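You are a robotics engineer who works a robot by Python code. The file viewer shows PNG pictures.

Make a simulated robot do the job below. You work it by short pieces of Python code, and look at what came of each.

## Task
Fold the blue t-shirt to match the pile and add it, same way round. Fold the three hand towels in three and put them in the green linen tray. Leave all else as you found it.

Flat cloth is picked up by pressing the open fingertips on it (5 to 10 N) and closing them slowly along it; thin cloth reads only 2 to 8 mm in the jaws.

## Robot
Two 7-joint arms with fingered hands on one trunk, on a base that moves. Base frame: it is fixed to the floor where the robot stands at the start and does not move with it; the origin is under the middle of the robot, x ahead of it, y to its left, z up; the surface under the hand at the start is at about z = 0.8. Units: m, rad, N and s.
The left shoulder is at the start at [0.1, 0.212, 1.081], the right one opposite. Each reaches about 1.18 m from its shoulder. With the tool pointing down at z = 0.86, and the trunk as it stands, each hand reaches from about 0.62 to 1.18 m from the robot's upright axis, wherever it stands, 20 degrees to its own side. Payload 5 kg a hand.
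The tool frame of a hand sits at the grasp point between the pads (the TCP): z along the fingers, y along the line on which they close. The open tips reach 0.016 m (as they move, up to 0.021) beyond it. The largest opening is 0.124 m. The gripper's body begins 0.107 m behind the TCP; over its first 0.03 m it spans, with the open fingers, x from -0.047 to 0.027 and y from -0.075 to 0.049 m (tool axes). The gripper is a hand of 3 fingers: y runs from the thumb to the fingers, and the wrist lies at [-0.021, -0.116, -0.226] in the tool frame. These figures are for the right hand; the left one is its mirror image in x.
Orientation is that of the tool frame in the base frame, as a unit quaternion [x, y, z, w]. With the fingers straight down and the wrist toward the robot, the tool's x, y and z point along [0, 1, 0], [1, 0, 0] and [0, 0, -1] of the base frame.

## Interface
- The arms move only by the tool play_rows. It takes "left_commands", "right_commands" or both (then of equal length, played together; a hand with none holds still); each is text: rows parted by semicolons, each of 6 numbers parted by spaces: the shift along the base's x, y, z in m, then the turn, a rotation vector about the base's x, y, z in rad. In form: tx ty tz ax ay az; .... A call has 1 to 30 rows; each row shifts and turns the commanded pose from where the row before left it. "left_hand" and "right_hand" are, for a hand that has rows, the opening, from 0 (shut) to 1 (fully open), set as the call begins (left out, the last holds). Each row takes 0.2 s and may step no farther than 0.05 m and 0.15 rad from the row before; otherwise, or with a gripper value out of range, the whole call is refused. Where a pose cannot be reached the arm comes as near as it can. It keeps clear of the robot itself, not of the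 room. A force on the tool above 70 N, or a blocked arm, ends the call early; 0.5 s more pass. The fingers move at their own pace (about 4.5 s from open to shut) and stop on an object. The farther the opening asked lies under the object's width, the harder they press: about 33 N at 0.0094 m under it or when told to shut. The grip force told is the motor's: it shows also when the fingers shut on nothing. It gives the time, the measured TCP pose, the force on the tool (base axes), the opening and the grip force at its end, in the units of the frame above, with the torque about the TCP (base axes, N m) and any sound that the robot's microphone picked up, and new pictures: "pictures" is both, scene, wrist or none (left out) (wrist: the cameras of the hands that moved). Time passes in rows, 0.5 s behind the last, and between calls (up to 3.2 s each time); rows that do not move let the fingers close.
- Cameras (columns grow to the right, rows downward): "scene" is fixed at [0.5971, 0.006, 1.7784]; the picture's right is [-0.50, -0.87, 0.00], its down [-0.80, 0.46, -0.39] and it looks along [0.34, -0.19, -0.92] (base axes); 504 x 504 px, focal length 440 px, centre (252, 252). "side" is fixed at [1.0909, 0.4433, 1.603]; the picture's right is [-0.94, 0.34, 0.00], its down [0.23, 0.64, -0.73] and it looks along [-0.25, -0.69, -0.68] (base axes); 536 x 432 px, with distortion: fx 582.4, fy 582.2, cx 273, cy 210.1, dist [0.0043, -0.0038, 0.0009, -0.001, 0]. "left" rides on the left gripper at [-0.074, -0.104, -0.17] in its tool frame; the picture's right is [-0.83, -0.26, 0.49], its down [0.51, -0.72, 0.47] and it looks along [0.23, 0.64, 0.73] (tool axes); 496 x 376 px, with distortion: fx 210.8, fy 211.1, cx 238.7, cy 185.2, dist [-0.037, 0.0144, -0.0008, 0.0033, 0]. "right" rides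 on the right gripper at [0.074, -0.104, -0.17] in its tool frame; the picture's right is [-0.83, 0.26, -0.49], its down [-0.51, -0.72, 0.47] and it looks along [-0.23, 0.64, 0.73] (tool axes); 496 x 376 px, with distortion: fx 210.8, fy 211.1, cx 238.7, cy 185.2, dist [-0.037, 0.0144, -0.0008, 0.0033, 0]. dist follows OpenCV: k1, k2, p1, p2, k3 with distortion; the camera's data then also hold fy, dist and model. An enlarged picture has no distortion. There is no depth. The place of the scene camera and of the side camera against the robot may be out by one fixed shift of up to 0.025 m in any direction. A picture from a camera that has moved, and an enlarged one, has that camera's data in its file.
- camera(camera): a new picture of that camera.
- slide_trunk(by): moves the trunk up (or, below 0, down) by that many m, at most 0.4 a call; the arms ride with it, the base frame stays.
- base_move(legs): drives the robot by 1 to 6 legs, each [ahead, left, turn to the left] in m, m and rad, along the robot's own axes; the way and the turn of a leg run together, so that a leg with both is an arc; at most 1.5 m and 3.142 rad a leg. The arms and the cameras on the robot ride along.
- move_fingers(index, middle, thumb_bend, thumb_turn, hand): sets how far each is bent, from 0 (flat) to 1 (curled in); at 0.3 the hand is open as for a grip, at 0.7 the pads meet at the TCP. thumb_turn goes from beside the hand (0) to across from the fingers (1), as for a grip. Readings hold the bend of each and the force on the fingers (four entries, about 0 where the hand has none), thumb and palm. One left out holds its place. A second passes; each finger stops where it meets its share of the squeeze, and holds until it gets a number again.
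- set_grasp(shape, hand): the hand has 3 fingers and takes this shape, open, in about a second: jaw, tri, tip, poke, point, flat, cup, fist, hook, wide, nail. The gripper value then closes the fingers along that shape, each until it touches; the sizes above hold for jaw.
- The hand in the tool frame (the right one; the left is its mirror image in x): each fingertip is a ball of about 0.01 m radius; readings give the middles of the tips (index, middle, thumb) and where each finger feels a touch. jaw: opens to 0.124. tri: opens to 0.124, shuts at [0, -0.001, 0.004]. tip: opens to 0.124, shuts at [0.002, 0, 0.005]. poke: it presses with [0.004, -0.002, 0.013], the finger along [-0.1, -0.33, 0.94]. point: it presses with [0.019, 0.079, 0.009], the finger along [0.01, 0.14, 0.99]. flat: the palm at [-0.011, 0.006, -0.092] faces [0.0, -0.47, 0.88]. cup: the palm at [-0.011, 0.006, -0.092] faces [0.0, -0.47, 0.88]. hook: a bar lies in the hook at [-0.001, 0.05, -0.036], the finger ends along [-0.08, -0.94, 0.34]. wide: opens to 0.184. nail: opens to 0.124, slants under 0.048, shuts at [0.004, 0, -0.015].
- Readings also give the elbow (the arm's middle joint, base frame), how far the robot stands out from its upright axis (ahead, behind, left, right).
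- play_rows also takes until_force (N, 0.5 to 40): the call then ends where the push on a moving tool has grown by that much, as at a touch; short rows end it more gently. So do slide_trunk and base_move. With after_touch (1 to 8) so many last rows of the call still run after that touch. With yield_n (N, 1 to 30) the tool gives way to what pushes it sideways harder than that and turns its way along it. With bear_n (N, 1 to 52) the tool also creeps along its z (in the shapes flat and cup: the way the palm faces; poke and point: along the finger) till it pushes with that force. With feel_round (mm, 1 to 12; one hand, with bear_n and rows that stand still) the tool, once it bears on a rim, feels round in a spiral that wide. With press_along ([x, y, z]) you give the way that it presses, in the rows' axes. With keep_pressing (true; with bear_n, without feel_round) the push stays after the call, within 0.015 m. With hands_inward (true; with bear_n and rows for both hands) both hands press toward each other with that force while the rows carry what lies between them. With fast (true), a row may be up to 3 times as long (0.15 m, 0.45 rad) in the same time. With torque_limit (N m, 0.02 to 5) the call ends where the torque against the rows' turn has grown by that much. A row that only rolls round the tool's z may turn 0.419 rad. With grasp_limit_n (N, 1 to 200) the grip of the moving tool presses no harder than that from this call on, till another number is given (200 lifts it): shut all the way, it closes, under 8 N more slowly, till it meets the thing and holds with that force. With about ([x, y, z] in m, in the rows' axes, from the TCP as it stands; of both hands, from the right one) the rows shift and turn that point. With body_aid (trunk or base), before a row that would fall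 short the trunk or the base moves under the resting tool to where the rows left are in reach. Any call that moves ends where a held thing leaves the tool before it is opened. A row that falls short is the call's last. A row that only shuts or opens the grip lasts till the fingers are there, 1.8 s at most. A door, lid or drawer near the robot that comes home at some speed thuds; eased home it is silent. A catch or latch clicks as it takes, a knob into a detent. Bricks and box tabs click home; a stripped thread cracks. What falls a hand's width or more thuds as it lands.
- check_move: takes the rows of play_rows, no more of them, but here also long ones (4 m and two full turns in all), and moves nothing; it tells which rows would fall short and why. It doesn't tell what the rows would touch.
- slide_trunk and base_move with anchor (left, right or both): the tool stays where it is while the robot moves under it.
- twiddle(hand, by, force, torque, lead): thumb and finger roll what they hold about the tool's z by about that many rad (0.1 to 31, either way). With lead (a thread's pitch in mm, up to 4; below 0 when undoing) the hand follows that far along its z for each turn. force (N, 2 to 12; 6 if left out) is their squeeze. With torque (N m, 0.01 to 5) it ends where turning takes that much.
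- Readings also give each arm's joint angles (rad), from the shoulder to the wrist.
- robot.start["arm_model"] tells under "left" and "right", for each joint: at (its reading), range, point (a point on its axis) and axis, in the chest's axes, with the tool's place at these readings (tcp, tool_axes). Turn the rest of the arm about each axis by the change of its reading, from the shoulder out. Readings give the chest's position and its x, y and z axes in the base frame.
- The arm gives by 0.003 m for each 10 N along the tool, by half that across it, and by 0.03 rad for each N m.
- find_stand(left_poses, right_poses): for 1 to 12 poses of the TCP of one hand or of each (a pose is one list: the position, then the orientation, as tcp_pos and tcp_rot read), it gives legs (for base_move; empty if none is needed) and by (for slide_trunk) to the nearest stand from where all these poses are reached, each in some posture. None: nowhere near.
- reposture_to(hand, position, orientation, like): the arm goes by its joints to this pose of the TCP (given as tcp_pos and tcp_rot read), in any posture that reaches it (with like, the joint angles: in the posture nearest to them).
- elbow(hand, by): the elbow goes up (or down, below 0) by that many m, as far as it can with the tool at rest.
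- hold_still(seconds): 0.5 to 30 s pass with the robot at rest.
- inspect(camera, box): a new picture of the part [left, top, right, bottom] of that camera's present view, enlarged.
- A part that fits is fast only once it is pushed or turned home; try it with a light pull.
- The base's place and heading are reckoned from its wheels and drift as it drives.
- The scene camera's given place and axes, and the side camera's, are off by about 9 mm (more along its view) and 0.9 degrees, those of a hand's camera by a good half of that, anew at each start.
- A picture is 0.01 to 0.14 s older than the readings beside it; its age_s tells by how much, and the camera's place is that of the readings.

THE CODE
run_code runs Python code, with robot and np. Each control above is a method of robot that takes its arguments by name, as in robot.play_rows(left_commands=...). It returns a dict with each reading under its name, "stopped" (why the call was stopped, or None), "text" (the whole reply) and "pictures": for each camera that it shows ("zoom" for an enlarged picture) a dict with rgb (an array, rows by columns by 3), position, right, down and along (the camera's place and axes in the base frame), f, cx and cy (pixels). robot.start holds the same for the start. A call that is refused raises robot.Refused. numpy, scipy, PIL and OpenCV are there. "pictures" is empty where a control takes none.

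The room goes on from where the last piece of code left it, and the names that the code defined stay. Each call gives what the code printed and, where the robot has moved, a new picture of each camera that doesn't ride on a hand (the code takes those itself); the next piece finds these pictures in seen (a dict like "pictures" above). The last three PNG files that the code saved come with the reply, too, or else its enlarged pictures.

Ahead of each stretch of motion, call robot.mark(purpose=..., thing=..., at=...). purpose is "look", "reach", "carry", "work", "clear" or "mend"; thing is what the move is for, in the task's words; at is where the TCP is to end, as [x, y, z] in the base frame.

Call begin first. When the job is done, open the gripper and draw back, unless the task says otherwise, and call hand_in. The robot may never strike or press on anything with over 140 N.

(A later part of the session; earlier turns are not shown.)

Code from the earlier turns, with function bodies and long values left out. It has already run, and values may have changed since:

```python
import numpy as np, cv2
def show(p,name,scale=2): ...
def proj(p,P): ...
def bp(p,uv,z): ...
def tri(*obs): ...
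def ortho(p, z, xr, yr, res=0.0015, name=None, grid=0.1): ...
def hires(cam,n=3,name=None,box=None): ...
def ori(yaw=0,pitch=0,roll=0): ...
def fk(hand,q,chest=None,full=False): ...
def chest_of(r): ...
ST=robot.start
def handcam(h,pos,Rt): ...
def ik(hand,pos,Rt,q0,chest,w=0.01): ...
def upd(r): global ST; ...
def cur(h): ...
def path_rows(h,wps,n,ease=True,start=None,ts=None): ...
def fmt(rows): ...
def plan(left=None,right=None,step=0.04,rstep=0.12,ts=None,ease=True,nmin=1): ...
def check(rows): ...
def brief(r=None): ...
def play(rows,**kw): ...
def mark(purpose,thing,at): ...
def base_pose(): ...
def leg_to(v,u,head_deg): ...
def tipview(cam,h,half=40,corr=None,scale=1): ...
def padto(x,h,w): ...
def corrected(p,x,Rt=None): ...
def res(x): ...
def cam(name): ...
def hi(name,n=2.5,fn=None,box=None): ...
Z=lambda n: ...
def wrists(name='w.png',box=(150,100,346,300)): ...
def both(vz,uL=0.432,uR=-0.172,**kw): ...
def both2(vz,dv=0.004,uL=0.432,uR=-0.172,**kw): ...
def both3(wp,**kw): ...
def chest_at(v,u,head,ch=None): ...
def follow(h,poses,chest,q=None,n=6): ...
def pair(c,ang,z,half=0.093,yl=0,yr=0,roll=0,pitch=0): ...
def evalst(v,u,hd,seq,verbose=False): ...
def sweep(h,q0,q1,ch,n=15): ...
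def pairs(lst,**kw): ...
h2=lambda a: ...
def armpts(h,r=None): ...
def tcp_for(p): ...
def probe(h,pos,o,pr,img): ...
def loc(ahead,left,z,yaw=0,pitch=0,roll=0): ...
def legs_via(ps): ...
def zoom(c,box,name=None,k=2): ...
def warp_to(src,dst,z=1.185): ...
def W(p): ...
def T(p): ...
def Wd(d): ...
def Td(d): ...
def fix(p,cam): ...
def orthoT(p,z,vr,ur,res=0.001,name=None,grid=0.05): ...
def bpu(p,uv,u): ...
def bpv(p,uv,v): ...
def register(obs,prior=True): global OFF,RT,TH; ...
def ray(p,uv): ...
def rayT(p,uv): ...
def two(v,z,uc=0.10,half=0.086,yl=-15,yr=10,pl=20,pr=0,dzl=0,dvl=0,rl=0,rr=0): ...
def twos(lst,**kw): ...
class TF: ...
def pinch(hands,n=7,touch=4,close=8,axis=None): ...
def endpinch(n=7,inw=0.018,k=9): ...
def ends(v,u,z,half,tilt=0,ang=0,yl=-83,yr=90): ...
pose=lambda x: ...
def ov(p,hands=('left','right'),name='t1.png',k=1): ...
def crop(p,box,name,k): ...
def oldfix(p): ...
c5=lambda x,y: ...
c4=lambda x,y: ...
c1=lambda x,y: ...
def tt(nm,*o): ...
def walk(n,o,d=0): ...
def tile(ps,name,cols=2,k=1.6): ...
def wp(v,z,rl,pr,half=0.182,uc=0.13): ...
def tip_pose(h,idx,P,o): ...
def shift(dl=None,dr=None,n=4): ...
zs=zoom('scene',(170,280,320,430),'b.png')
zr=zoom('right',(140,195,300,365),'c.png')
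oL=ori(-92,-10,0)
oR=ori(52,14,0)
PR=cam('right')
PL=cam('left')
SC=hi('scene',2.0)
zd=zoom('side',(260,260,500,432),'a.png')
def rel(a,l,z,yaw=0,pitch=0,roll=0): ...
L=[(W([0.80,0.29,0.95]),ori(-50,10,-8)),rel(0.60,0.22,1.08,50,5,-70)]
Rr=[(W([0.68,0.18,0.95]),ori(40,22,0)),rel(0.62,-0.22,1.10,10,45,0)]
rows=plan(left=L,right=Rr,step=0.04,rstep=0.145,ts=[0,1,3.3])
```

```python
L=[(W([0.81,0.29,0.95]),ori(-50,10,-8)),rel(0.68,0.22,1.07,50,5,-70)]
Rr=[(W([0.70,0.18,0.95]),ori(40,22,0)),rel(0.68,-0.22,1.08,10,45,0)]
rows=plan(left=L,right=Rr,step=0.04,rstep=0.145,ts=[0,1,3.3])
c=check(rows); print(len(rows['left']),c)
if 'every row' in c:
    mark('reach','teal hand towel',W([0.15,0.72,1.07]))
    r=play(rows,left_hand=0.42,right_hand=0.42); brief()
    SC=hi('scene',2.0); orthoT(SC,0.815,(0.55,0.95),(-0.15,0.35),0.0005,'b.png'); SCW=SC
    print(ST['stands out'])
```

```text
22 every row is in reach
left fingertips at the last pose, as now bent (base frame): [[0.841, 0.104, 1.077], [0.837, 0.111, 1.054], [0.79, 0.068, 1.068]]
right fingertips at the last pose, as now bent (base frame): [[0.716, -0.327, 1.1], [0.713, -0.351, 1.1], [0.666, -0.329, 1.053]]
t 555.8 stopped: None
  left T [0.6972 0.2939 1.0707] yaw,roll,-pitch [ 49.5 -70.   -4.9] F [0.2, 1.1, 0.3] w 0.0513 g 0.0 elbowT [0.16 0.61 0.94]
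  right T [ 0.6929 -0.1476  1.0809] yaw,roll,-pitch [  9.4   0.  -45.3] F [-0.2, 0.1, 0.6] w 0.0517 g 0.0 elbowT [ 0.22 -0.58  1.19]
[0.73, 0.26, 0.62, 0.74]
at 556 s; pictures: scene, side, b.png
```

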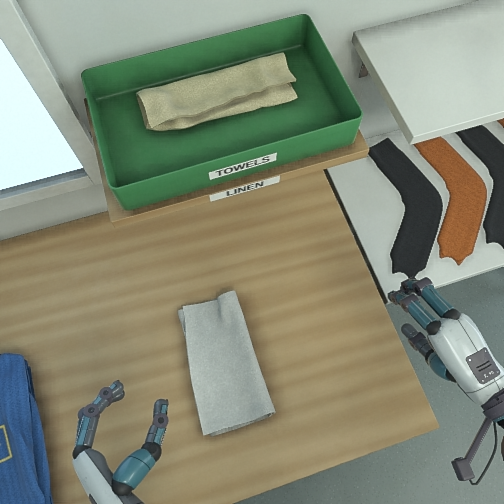

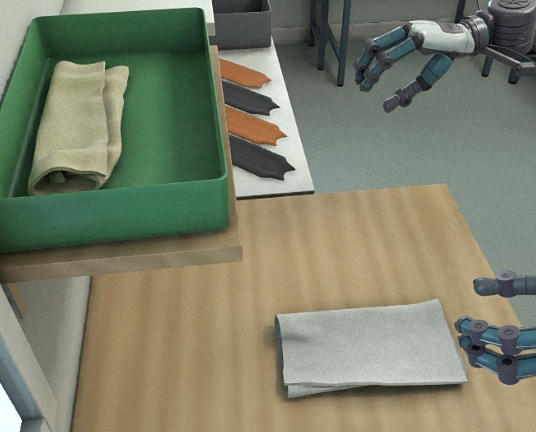

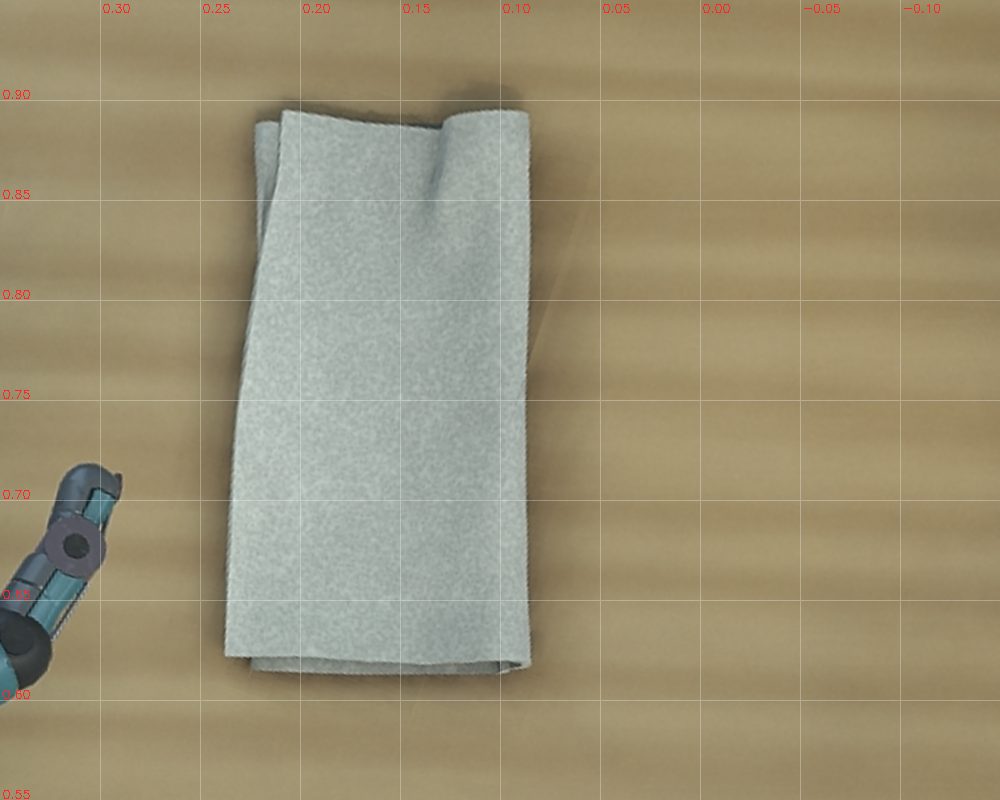

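```python
r=upd(robot.base_move(legs=legs_via([(0.03,0.02,62)]))); brief(); print(base_pose())
PR=hi('right',2.0); PL=hi('left',2.0); show(PL,'a.png',1); show(PR,'b.png',1)
```

```text
t 559.1 stopped: None
  left T [0.1457 0.7247 1.0698] yaw,roll,-pitch [112.4 -70.   -5.1] F [-0.7, -0.4, 0.6] w 0.0513 g 0.2 elbowT [-0.38  0.39  0.94]
  right T [0.5371 0.5221 1.0808] yaw,roll,-pitch [ 72.4  -0.1 -45.2] F [-0.3, -0.4, 0.5] w 0.0517 g 0.1 elbowT [ 0.71 -0.09  1.19]
(array([0.0292, 0.0194]), np.float64(62.427413437214604))
at 559 s; pictures: scene, side, a.png, b.png
```

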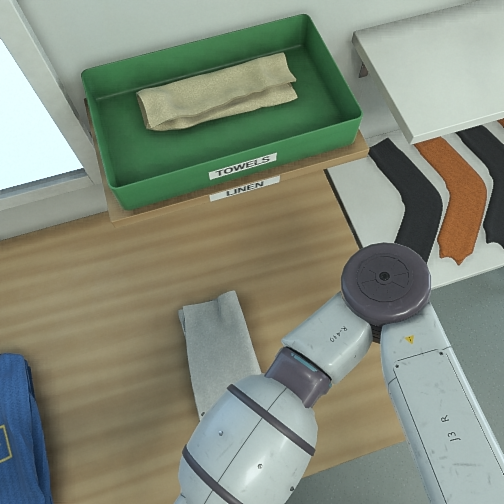

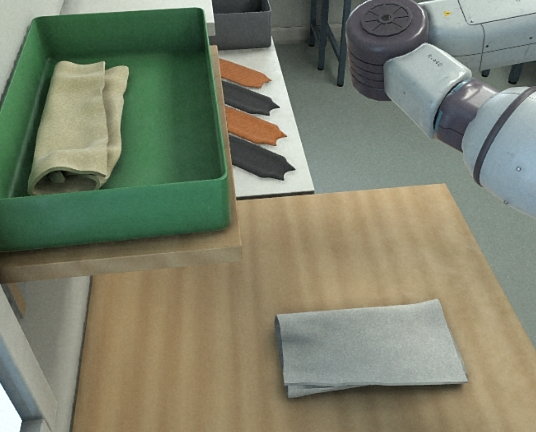

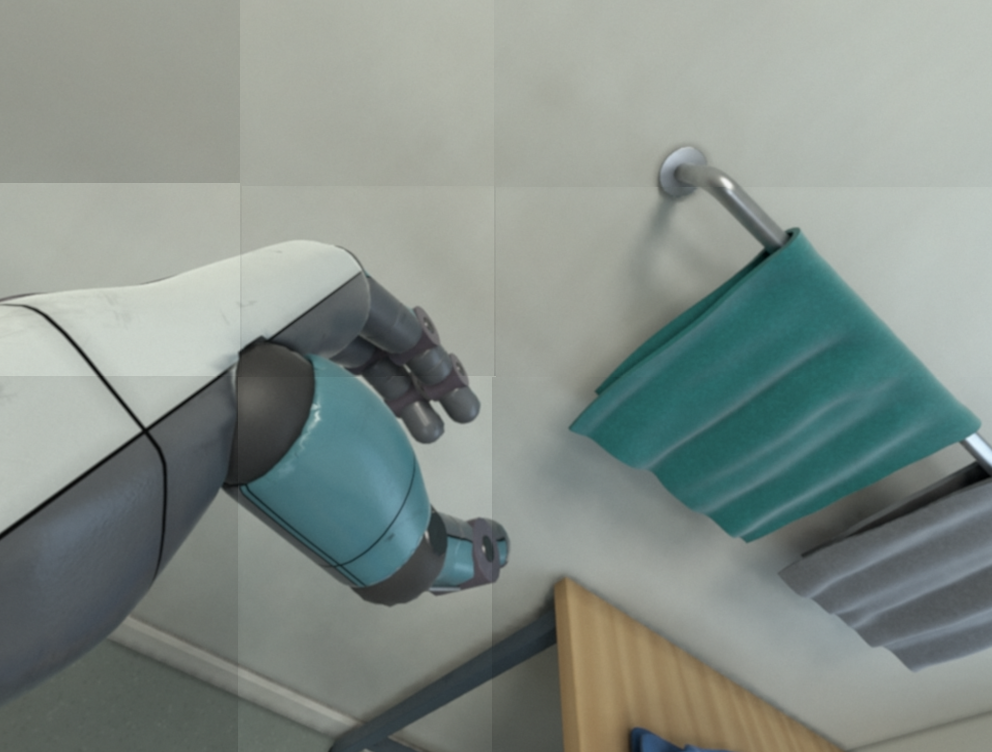

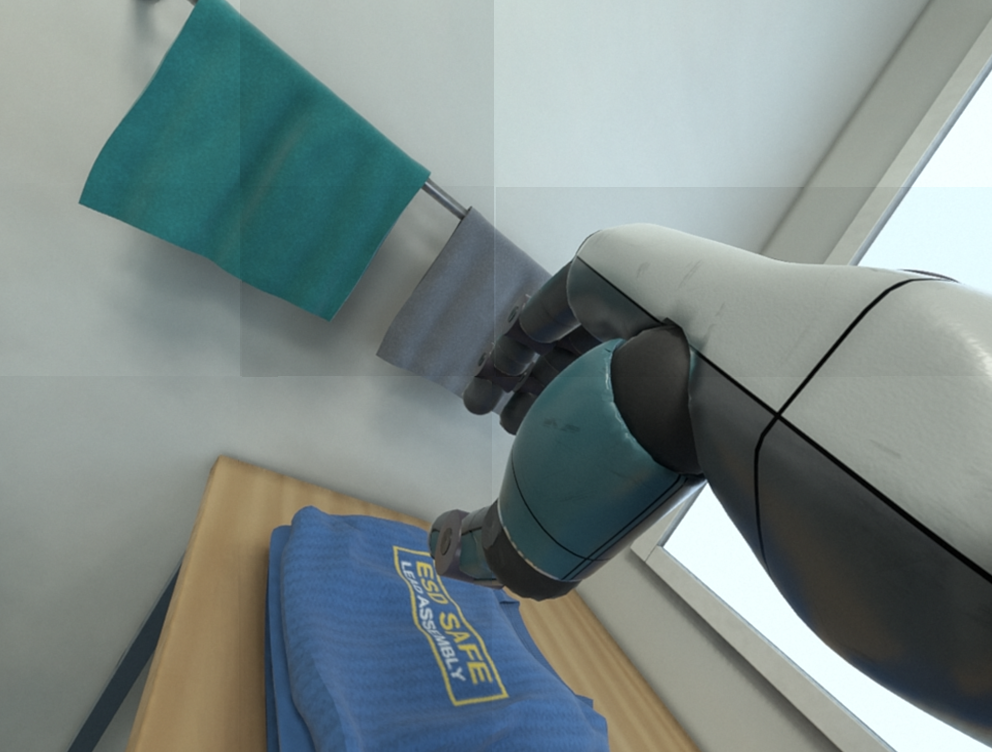

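```python
print(PL['rgb'].shape,PL['f'],PL.get('dist'))
a=tt('teal near bot',(PL,(569,427)),(PR,(79,203)))
b=tt('teal far bot',(PL,(748,541)),(PR,(330,320)))
c=tt('teal far top',(PL,(980,425)),(PR,(430,176)))
d=tt('grey near bot',(PL,(779,573)),(PR,(377,355)))
e=tt('table corner',(PL,(566,578)),(PR,(221,455)))
for nm,uv in[('near top',(797,229)),('back near bot',(596,392)),('grey far bot',(915,671)),('flange',(682,172))]:
    o_,d_=rayT(PL,uv)
    print(nm,[(o_+d_*(u-o_[1])/d_[1]).round(3) for u in(0.87,0.89,0.91,0.96)])
zoom('left',(270,100,420,230),'a.png'); zoom('left',(370,190,496,300),'b.png')
```

```text
(752, 992, 3) 421.6 None
teal near bot [0.2707 0.8954 1.038 ] [0.0004, 0.0004]
teal far bot [0.5152 0.8956 1.0528] [0.0004, 0.0004]
teal far top [0.5291 0.8996 1.2664] [0.0, 0.0]
grey near bot [0.5905 0.9007 1.041 ] [0.0, 0.0]
table corner [0.4966 0.9617 0.8068] [0.002, 0.002]
near top [array([0.253, 0.87 , 1.26 ]), array([0.265, 0.89 , 1.264]), array([0.276, 0.91 , 1.269]), array([0.306, 0.96 , 1.28 ])]
back near bot [array([0.247, 0.87 , 1.09 ]), array([0.258, 0.89 , 1.083]), array([0.27 , 0.91 , 1.076]), array([0.298, 0.96 , 1.058])]
grey far bot [array([0.799, 0.87 , 1.057]), array([0.848, 0.89 , 1.047]), array([0.897, 0.91 , 1.038]), array([1.019, 0.96 , 1.014])]
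flange [array([0.17 , 0.87 , 1.238]), array([0.177, 0.89 , 1.241]), array([0.183, 0.91 , 1.243]), array([0.199, 0.96 , 1.25 ])]
at 559 s; pictures: a.png, b.png
```

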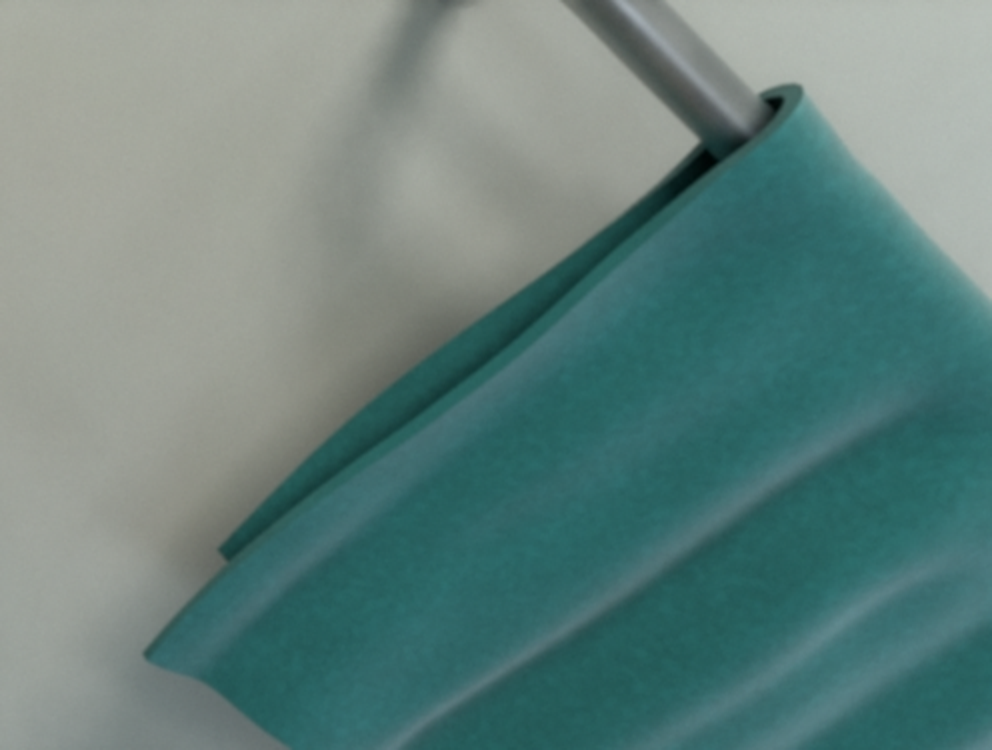

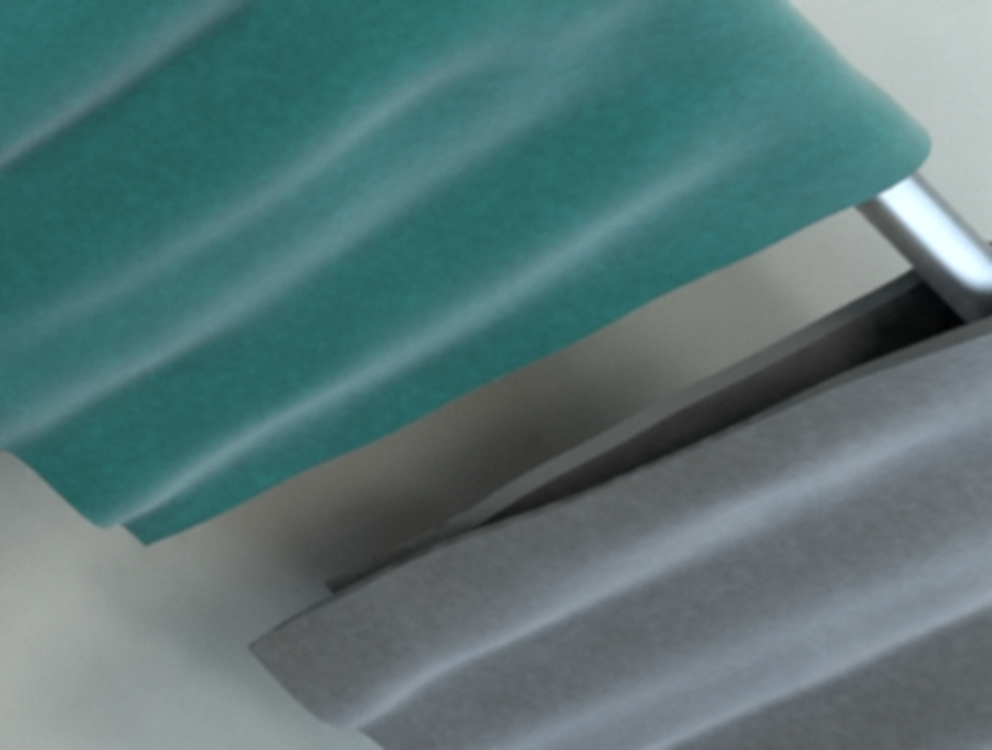

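```python
oL=ori(120,0,-75); oR=ori(60,0,75)
L=[(W([0.19,0.80,1.14]),ori(117,2,-73)),(W([0.225,0.862,1.163]),oL)]
Rr=[(W([0.54,0.68,1.15]),ori(66,22,40)),(W([0.545,0.81,1.178]),oR)]
rows=plan(left=L,right=Rr,step=0.035,rstep=0.14,ts=[0,1,2])
c=check(rows); print(len(rows['left']),c)
```

```text
14 every row is in reach
left fingertips at the last pose, as now bent (base frame): [[0.511, 0.803, 1.17], [0.505, 0.802, 1.147], [0.526, 0.732, 1.163]]
right fingertips at the last pose, as now bent (base frame): [[0.827, 0.659, 1.184], [0.832, 0.655, 1.161], [0.778, 0.606, 1.177]]
at 559 s; pictures: scene, side
```

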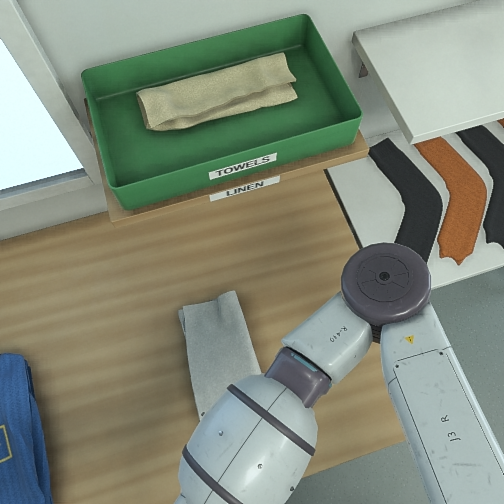

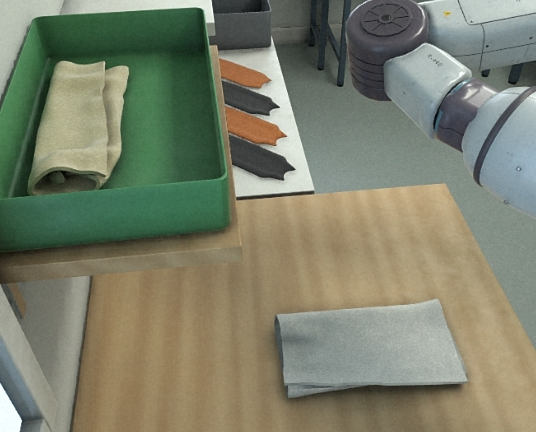

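```python
PL0,PR0=PL,PR
mark('reach','teal hand towel',L[-1][0])
r=play(rows,left_hand=0.34,right_hand=0.34); brief()
PR=hi('right',2.0); PL=hi('left',2.0); ov(PL,('left',),'a.png',1); ov(PR,('right',),'b.png',1)
```

```text
t 562.4 stopped: None
  left T [0.2252 0.8613 1.1635] yaw,roll,-pitch [120.1 -74.7   0.3] F [-1.0, 0.0, 0.1] w 0.0422 g 0.0 elbowT [-0.25  0.5   0.95]
  right T [0.545  0.8095 1.1775] yaw,roll,-pitch [59.7 75.2  0.3] F [-0.1, -0.8, 0.6] w 0.0441 g 0.0 elbowT [0.67 0.16 1.15]
at 562 s; pictures: scene, side, a.png, b.png
```

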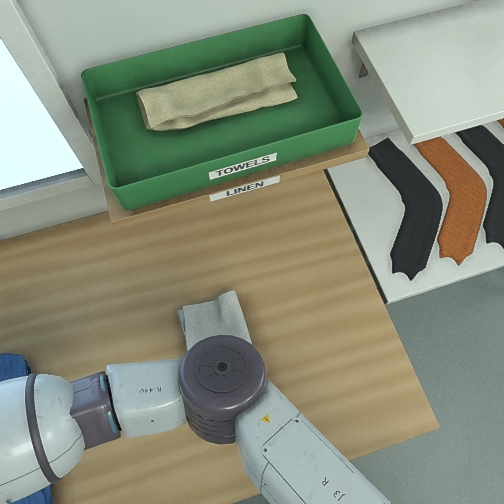

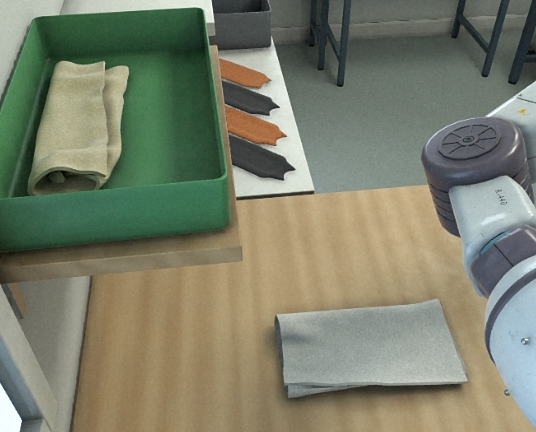

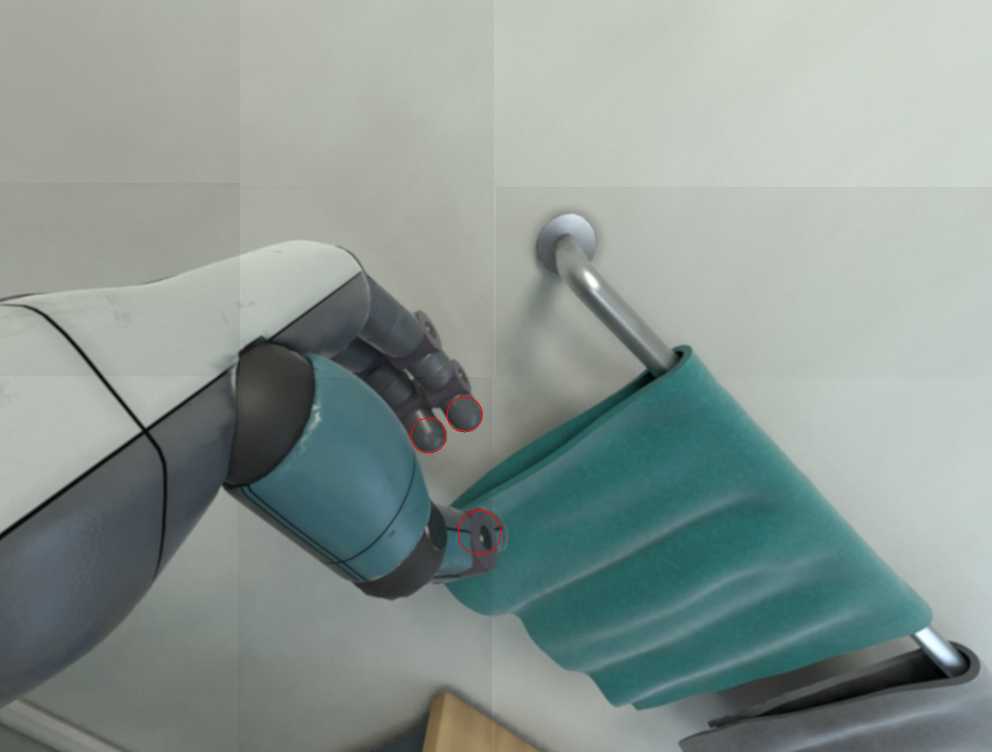

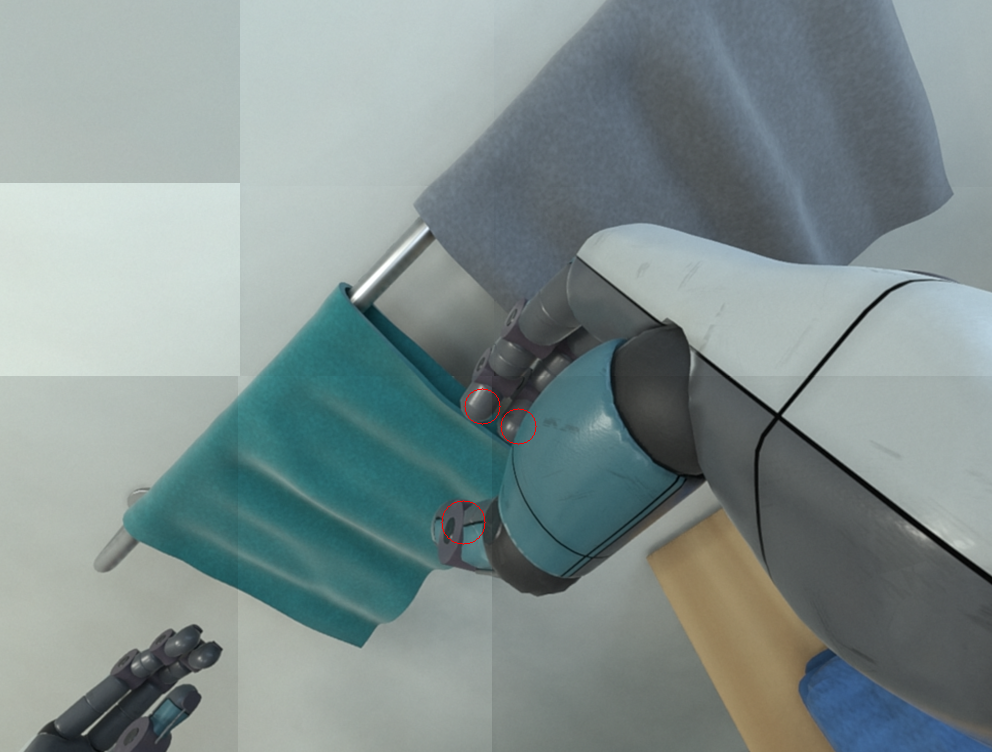

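```python
zl=zoom('left',(215,160,355,266),'a.png'); zr=zoom('right',(155,125,275,235),'b.png'); zr2=zoom('right',(40,230,200,351),'c.png')
def curve(pa,A,pb,B,n=200):
    B=np.array(B,float); s=np.r_[0,np.cumsum(np.linalg.norm(np.diff(B,axis=0),axis=1))]; t=np.linspace(0,s[-1],n)
    Bi=np.c_[np.interp(t,s,B[:,0]),np.interp(t,s,B[:,1])]; out=[]
    for a in A:
        res=[tri((pa,a),(pb,b)) for b in Bi]; i=int(np.argmin([sum(x[1]) for x in res])); out.append(np.r_[T(res[i][0]),sum(res[i][1])])
    return np.array(out).round(4)
print(curve(PL,[(640,388),(600,420),(560,448),(520,472),(480,495)],PR,[(125,525),(160,548),(200,570),(280,615),(361,647)]))
print(curve(PR,[(375,325),(410,362),(450,400),(490,432)],PL,[(930,622),(860,650),(780,675),(700,697),(637,710)]))
```

```text
[[0.2729 0.9033 1.2424 0.0004]
 [0.273  0.9004 1.2157 0.0004]
 [0.2717 0.8986 1.1881 0.0004]
 [0.2688 0.8978 1.1595 0.0004]
 [0.2654 0.8972 1.1286 0.0002]]
[[0.529  0.8983 1.2433 0.0004]
 [0.526  0.8956 1.2113 0.0002]
 [0.5238 0.8946 1.1729 0.0004]
 [0.5238 0.896  1.1313 0.0002]]
at 562 s; pictures: a.png, b.png, c.png
```

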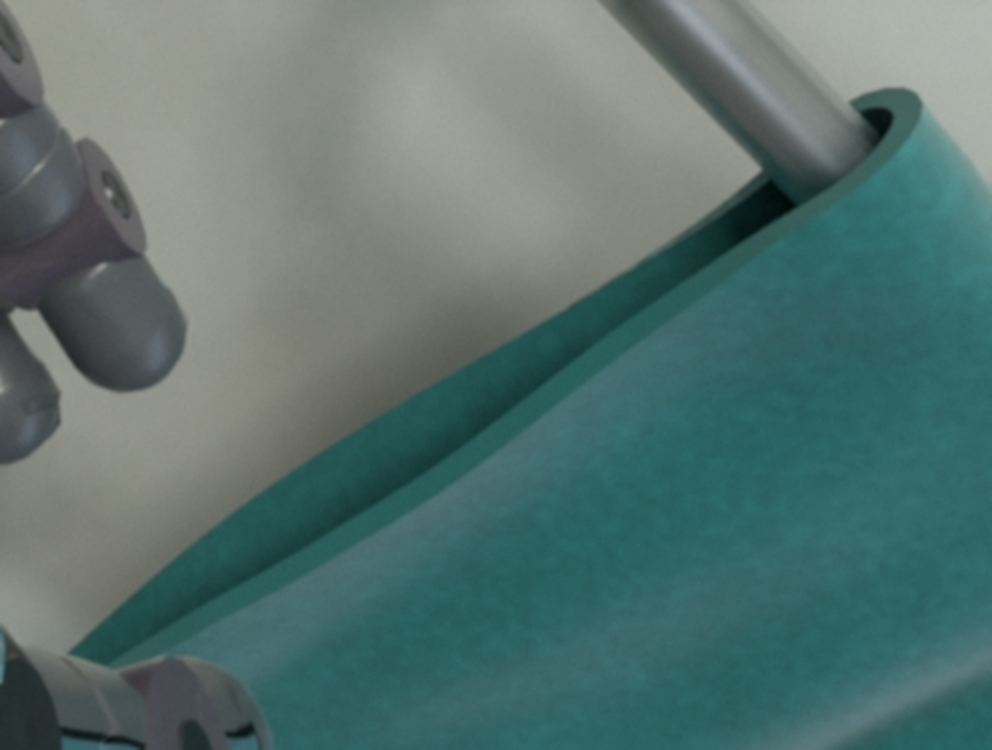

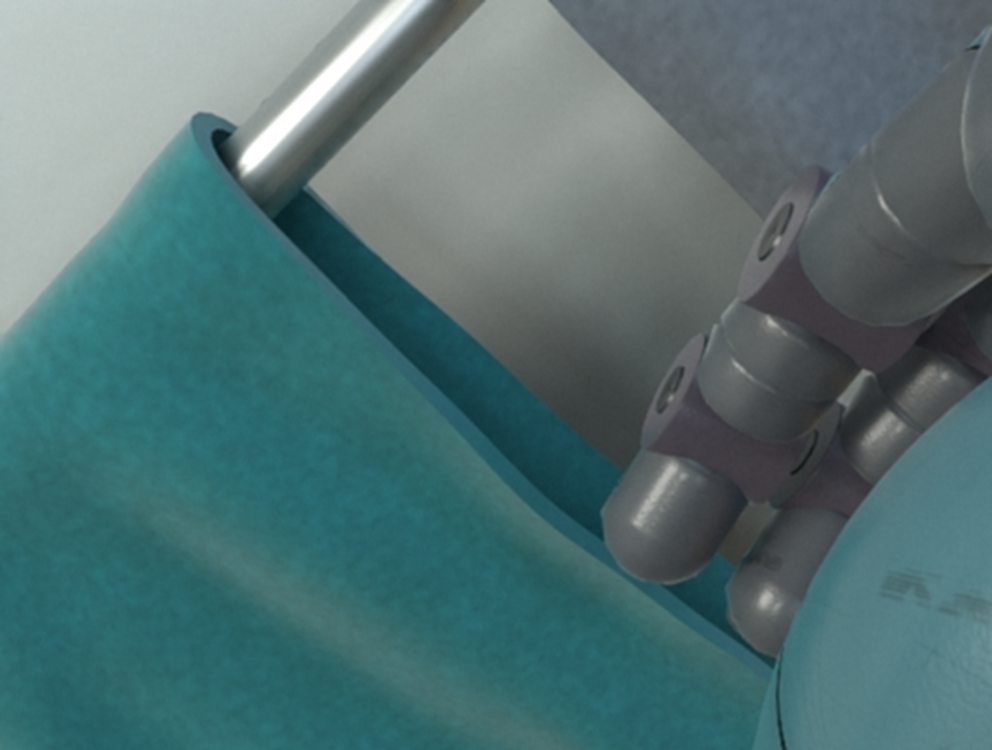

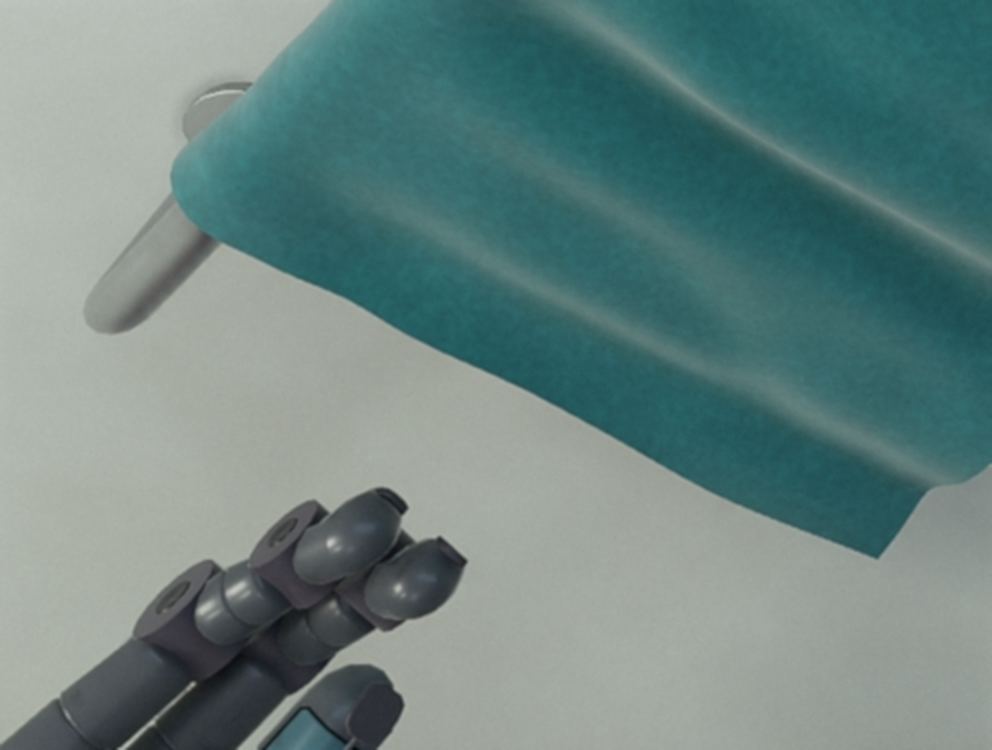

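```python
for uv in[(540,433),(490,470)]:
    o_,d_=rayT(PL,uv); print([(o_+d_*(v-o_[0])/d_[0]).round(3) for v in(0.255,0.265,0.275)])
L=[(W([0.252,0.881,1.163]),oL),(W([0.304,0.882,1.163]),oL)]
rows=plan(left=L,step=0.015,ts=[0,1,2.6]); print(check(rows)[:60])
r=play(rows); brief()
PR=hi('right',2.0); PL=hi('left',2.0); ov(PL,('left',),'a.png',1); zr2=zoom('right',(40,230,200,351),'c.png'); zl=zoom('left',(190,160,350,300),'b.png')
```

```text
[array([0.255, 0.896, 1.189]), array([0.265, 0.914, 1.18 ]), array([0.275, 0.933, 1.17 ])]
[array([0.255, 0.896, 1.149]), array([0.265, 0.914, 1.136]), array([0.275, 0.933, 1.123])]
every row is in reach
left fingertips at the last pose, as n
t 564.6 stopped: None
  left T [0.3031 0.8822 1.1631] yaw,roll,-pitch [121.  -75.3   0.8] F [-0.5, 0.4, 0.4] w 0.0422 g 0.0 elbowT [-0.17  0.52  0.95]
  right T [0.5444 0.8095 1.1781] yaw,roll,-pitch [59.6 75.2  0.4] F [-0.1, -0.5, 0.8] w 0.0441 g 0.1 elbowT [0.67 0.16 1.15]
at 565 s; pictures: scene, side, a.png, c.png, b.png
```

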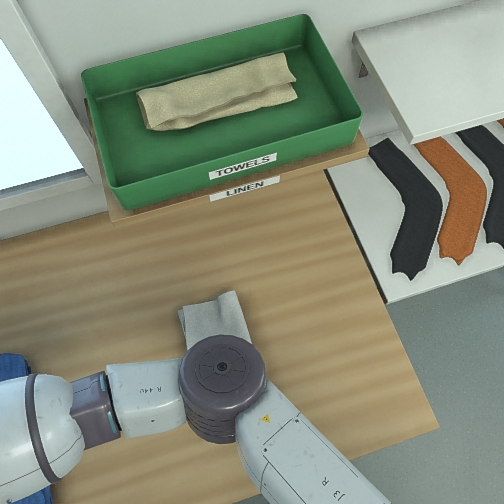

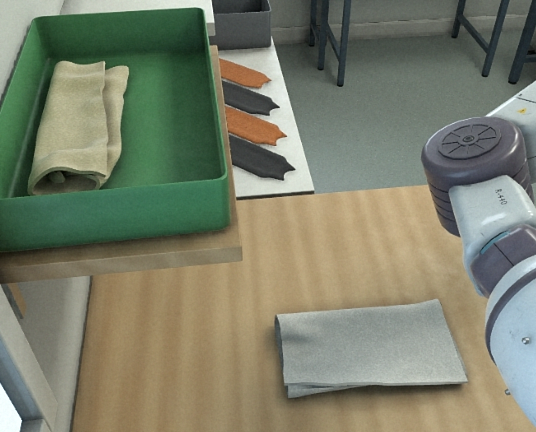

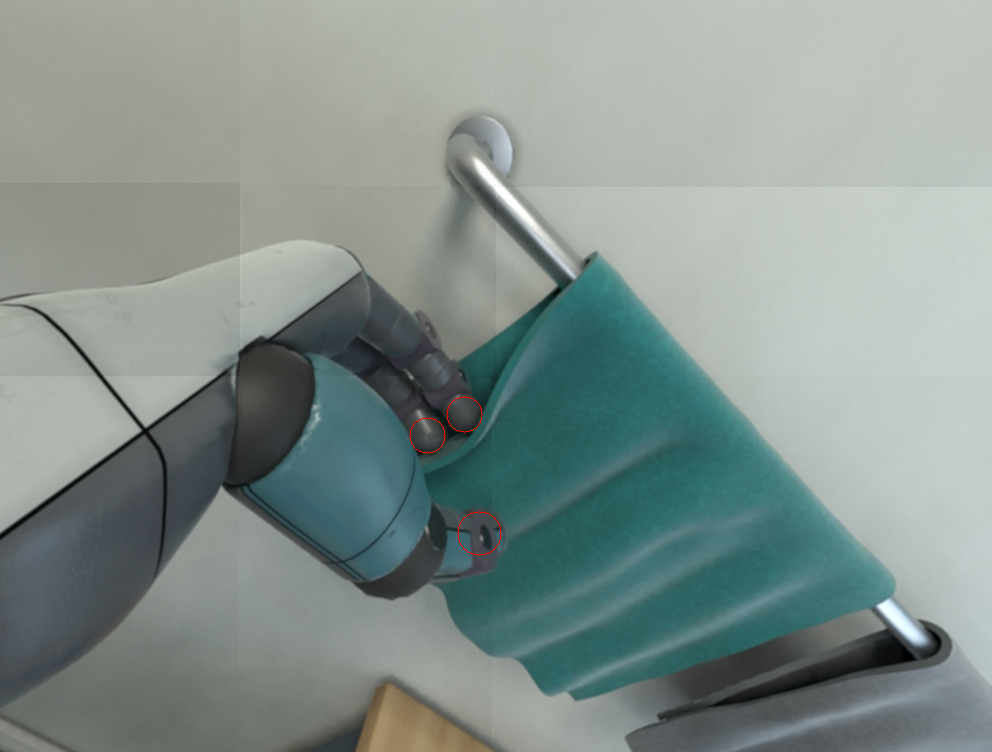

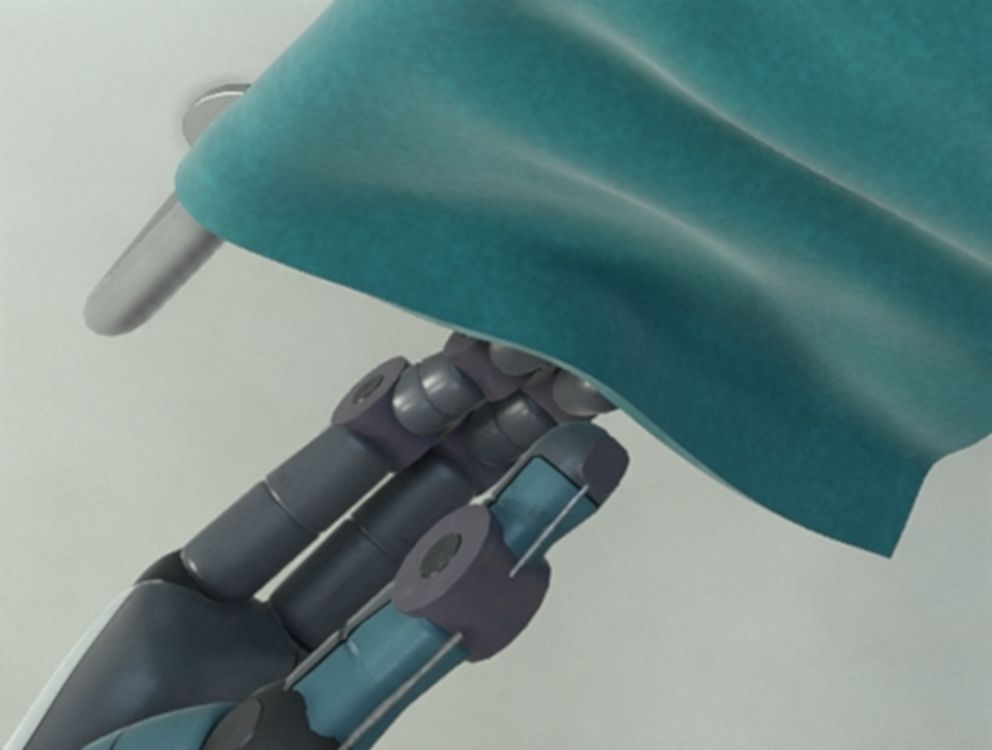

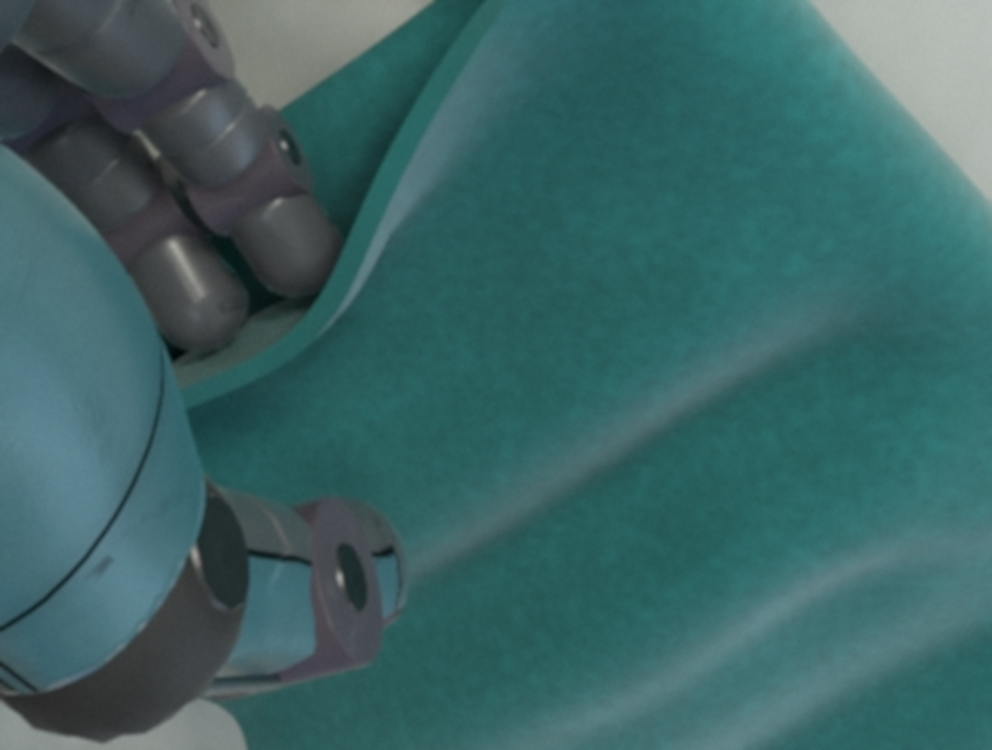

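```python
L=[(W([0.303,0.888,1.163]),oL),(W([0.303,0.894,1.163]),oL),(W([0.303,0.894,1.163]),oL)]
Rr=[(W([0.527,0.855,1.178]),oR),(W([0.523,0.887,1.178]),oR),(W([0.49,0.890,1.178]),oR)]
rows=plan(left=L,right=Rr,step=0.015,ts=[0,1.4,2.6,4]); print(check(rows)[:60])
r=play(rows); brief()
PR=hi('right',2.0); PL=hi('left',2.0); ov(PL,('left',),'a.png',1); ov(PR,('right',),'b.png',1)
```

```text
every row is in reach
left fingertips at the last pose, as n
t 567.8 stopped: None
  left T [0.3029 0.8945 1.1632] yaw,roll,-pitch [119.3 -75.   -1. ] F [-0.9, -0.2, 0.0] w 0.0422 g 0.1 elbowT [-0.16  0.52  0.96]
  right T [0.4906 0.8901 1.1778] yaw,roll,-pitch [60.  74.7 -0.1] F [0.0, -0.8, 0.7] w 0.0441 g 0.0 elbowT [0.63 0.24 1.16]
at 569 s; pictures: scene, side, a.png, b.png
```

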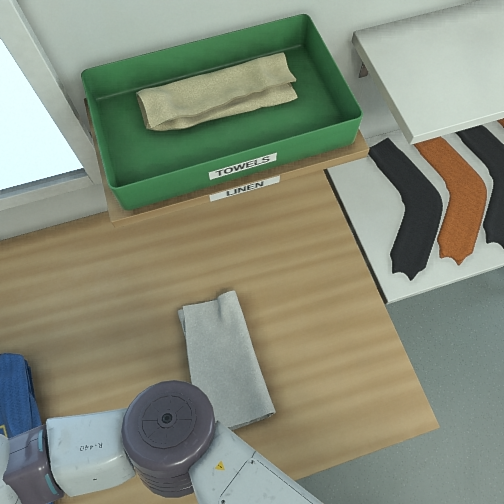

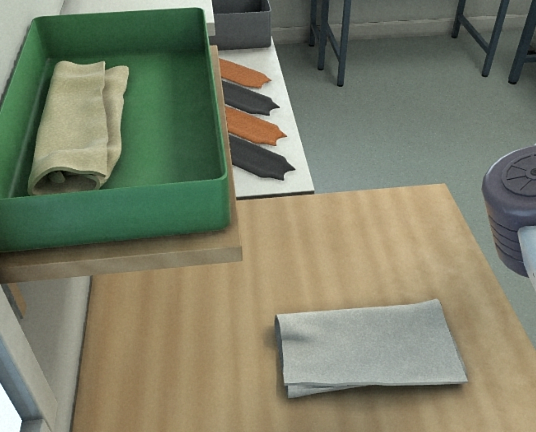

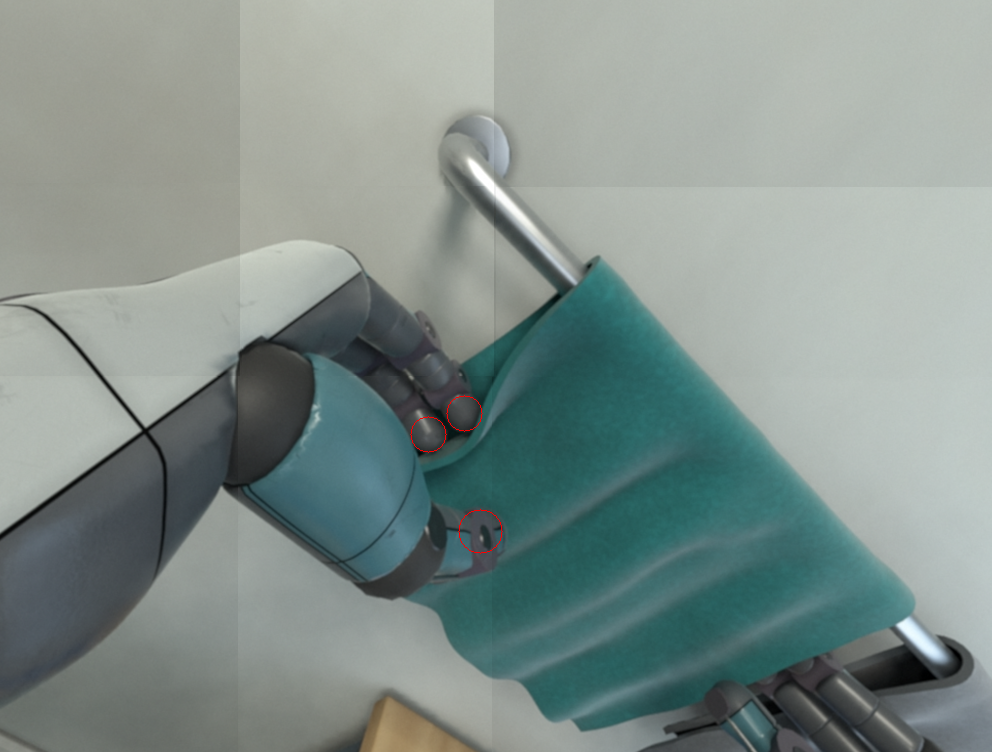

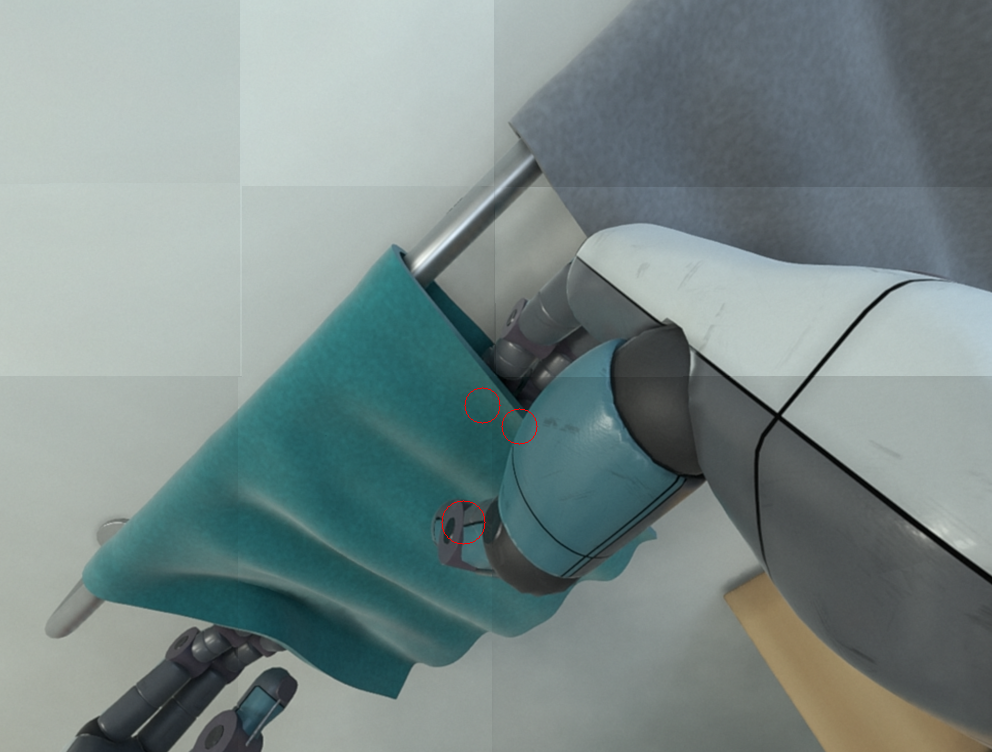

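```python
r=play(plan(left=[(W([0.279,0.894,1.163]),oL)],step=0.012,nmin=2)); brief()
PR=hi('right',2.0); PL=hi('left',2.0); ov(PL,('left',),'a.png',1);  zl=zoom('left',(190,140,350,280),'b.png'); zr2=zoom('right',(20,255,220,376),'c.png')
```

```text
t 569.7 stopped: None
  left T [0.2793 0.8939 1.163 ] yaw,roll,-pitch [119.  -75.   -0.8] F [0.1, 0.0, 0.0] w 0.0422 g 0.1 elbowT [-0.19  0.52  0.96]
  right T [0.4904 0.8901 1.178 ] yaw,roll,-pitch [60.1 74.7 -0. ] F [-0.3, -0.8, 1.1] w 0.0441 g 0.1 elbowT [0.63 0.24 1.16]
at 573 s; pictures: scene, side, a.png, b.png, c.png
```

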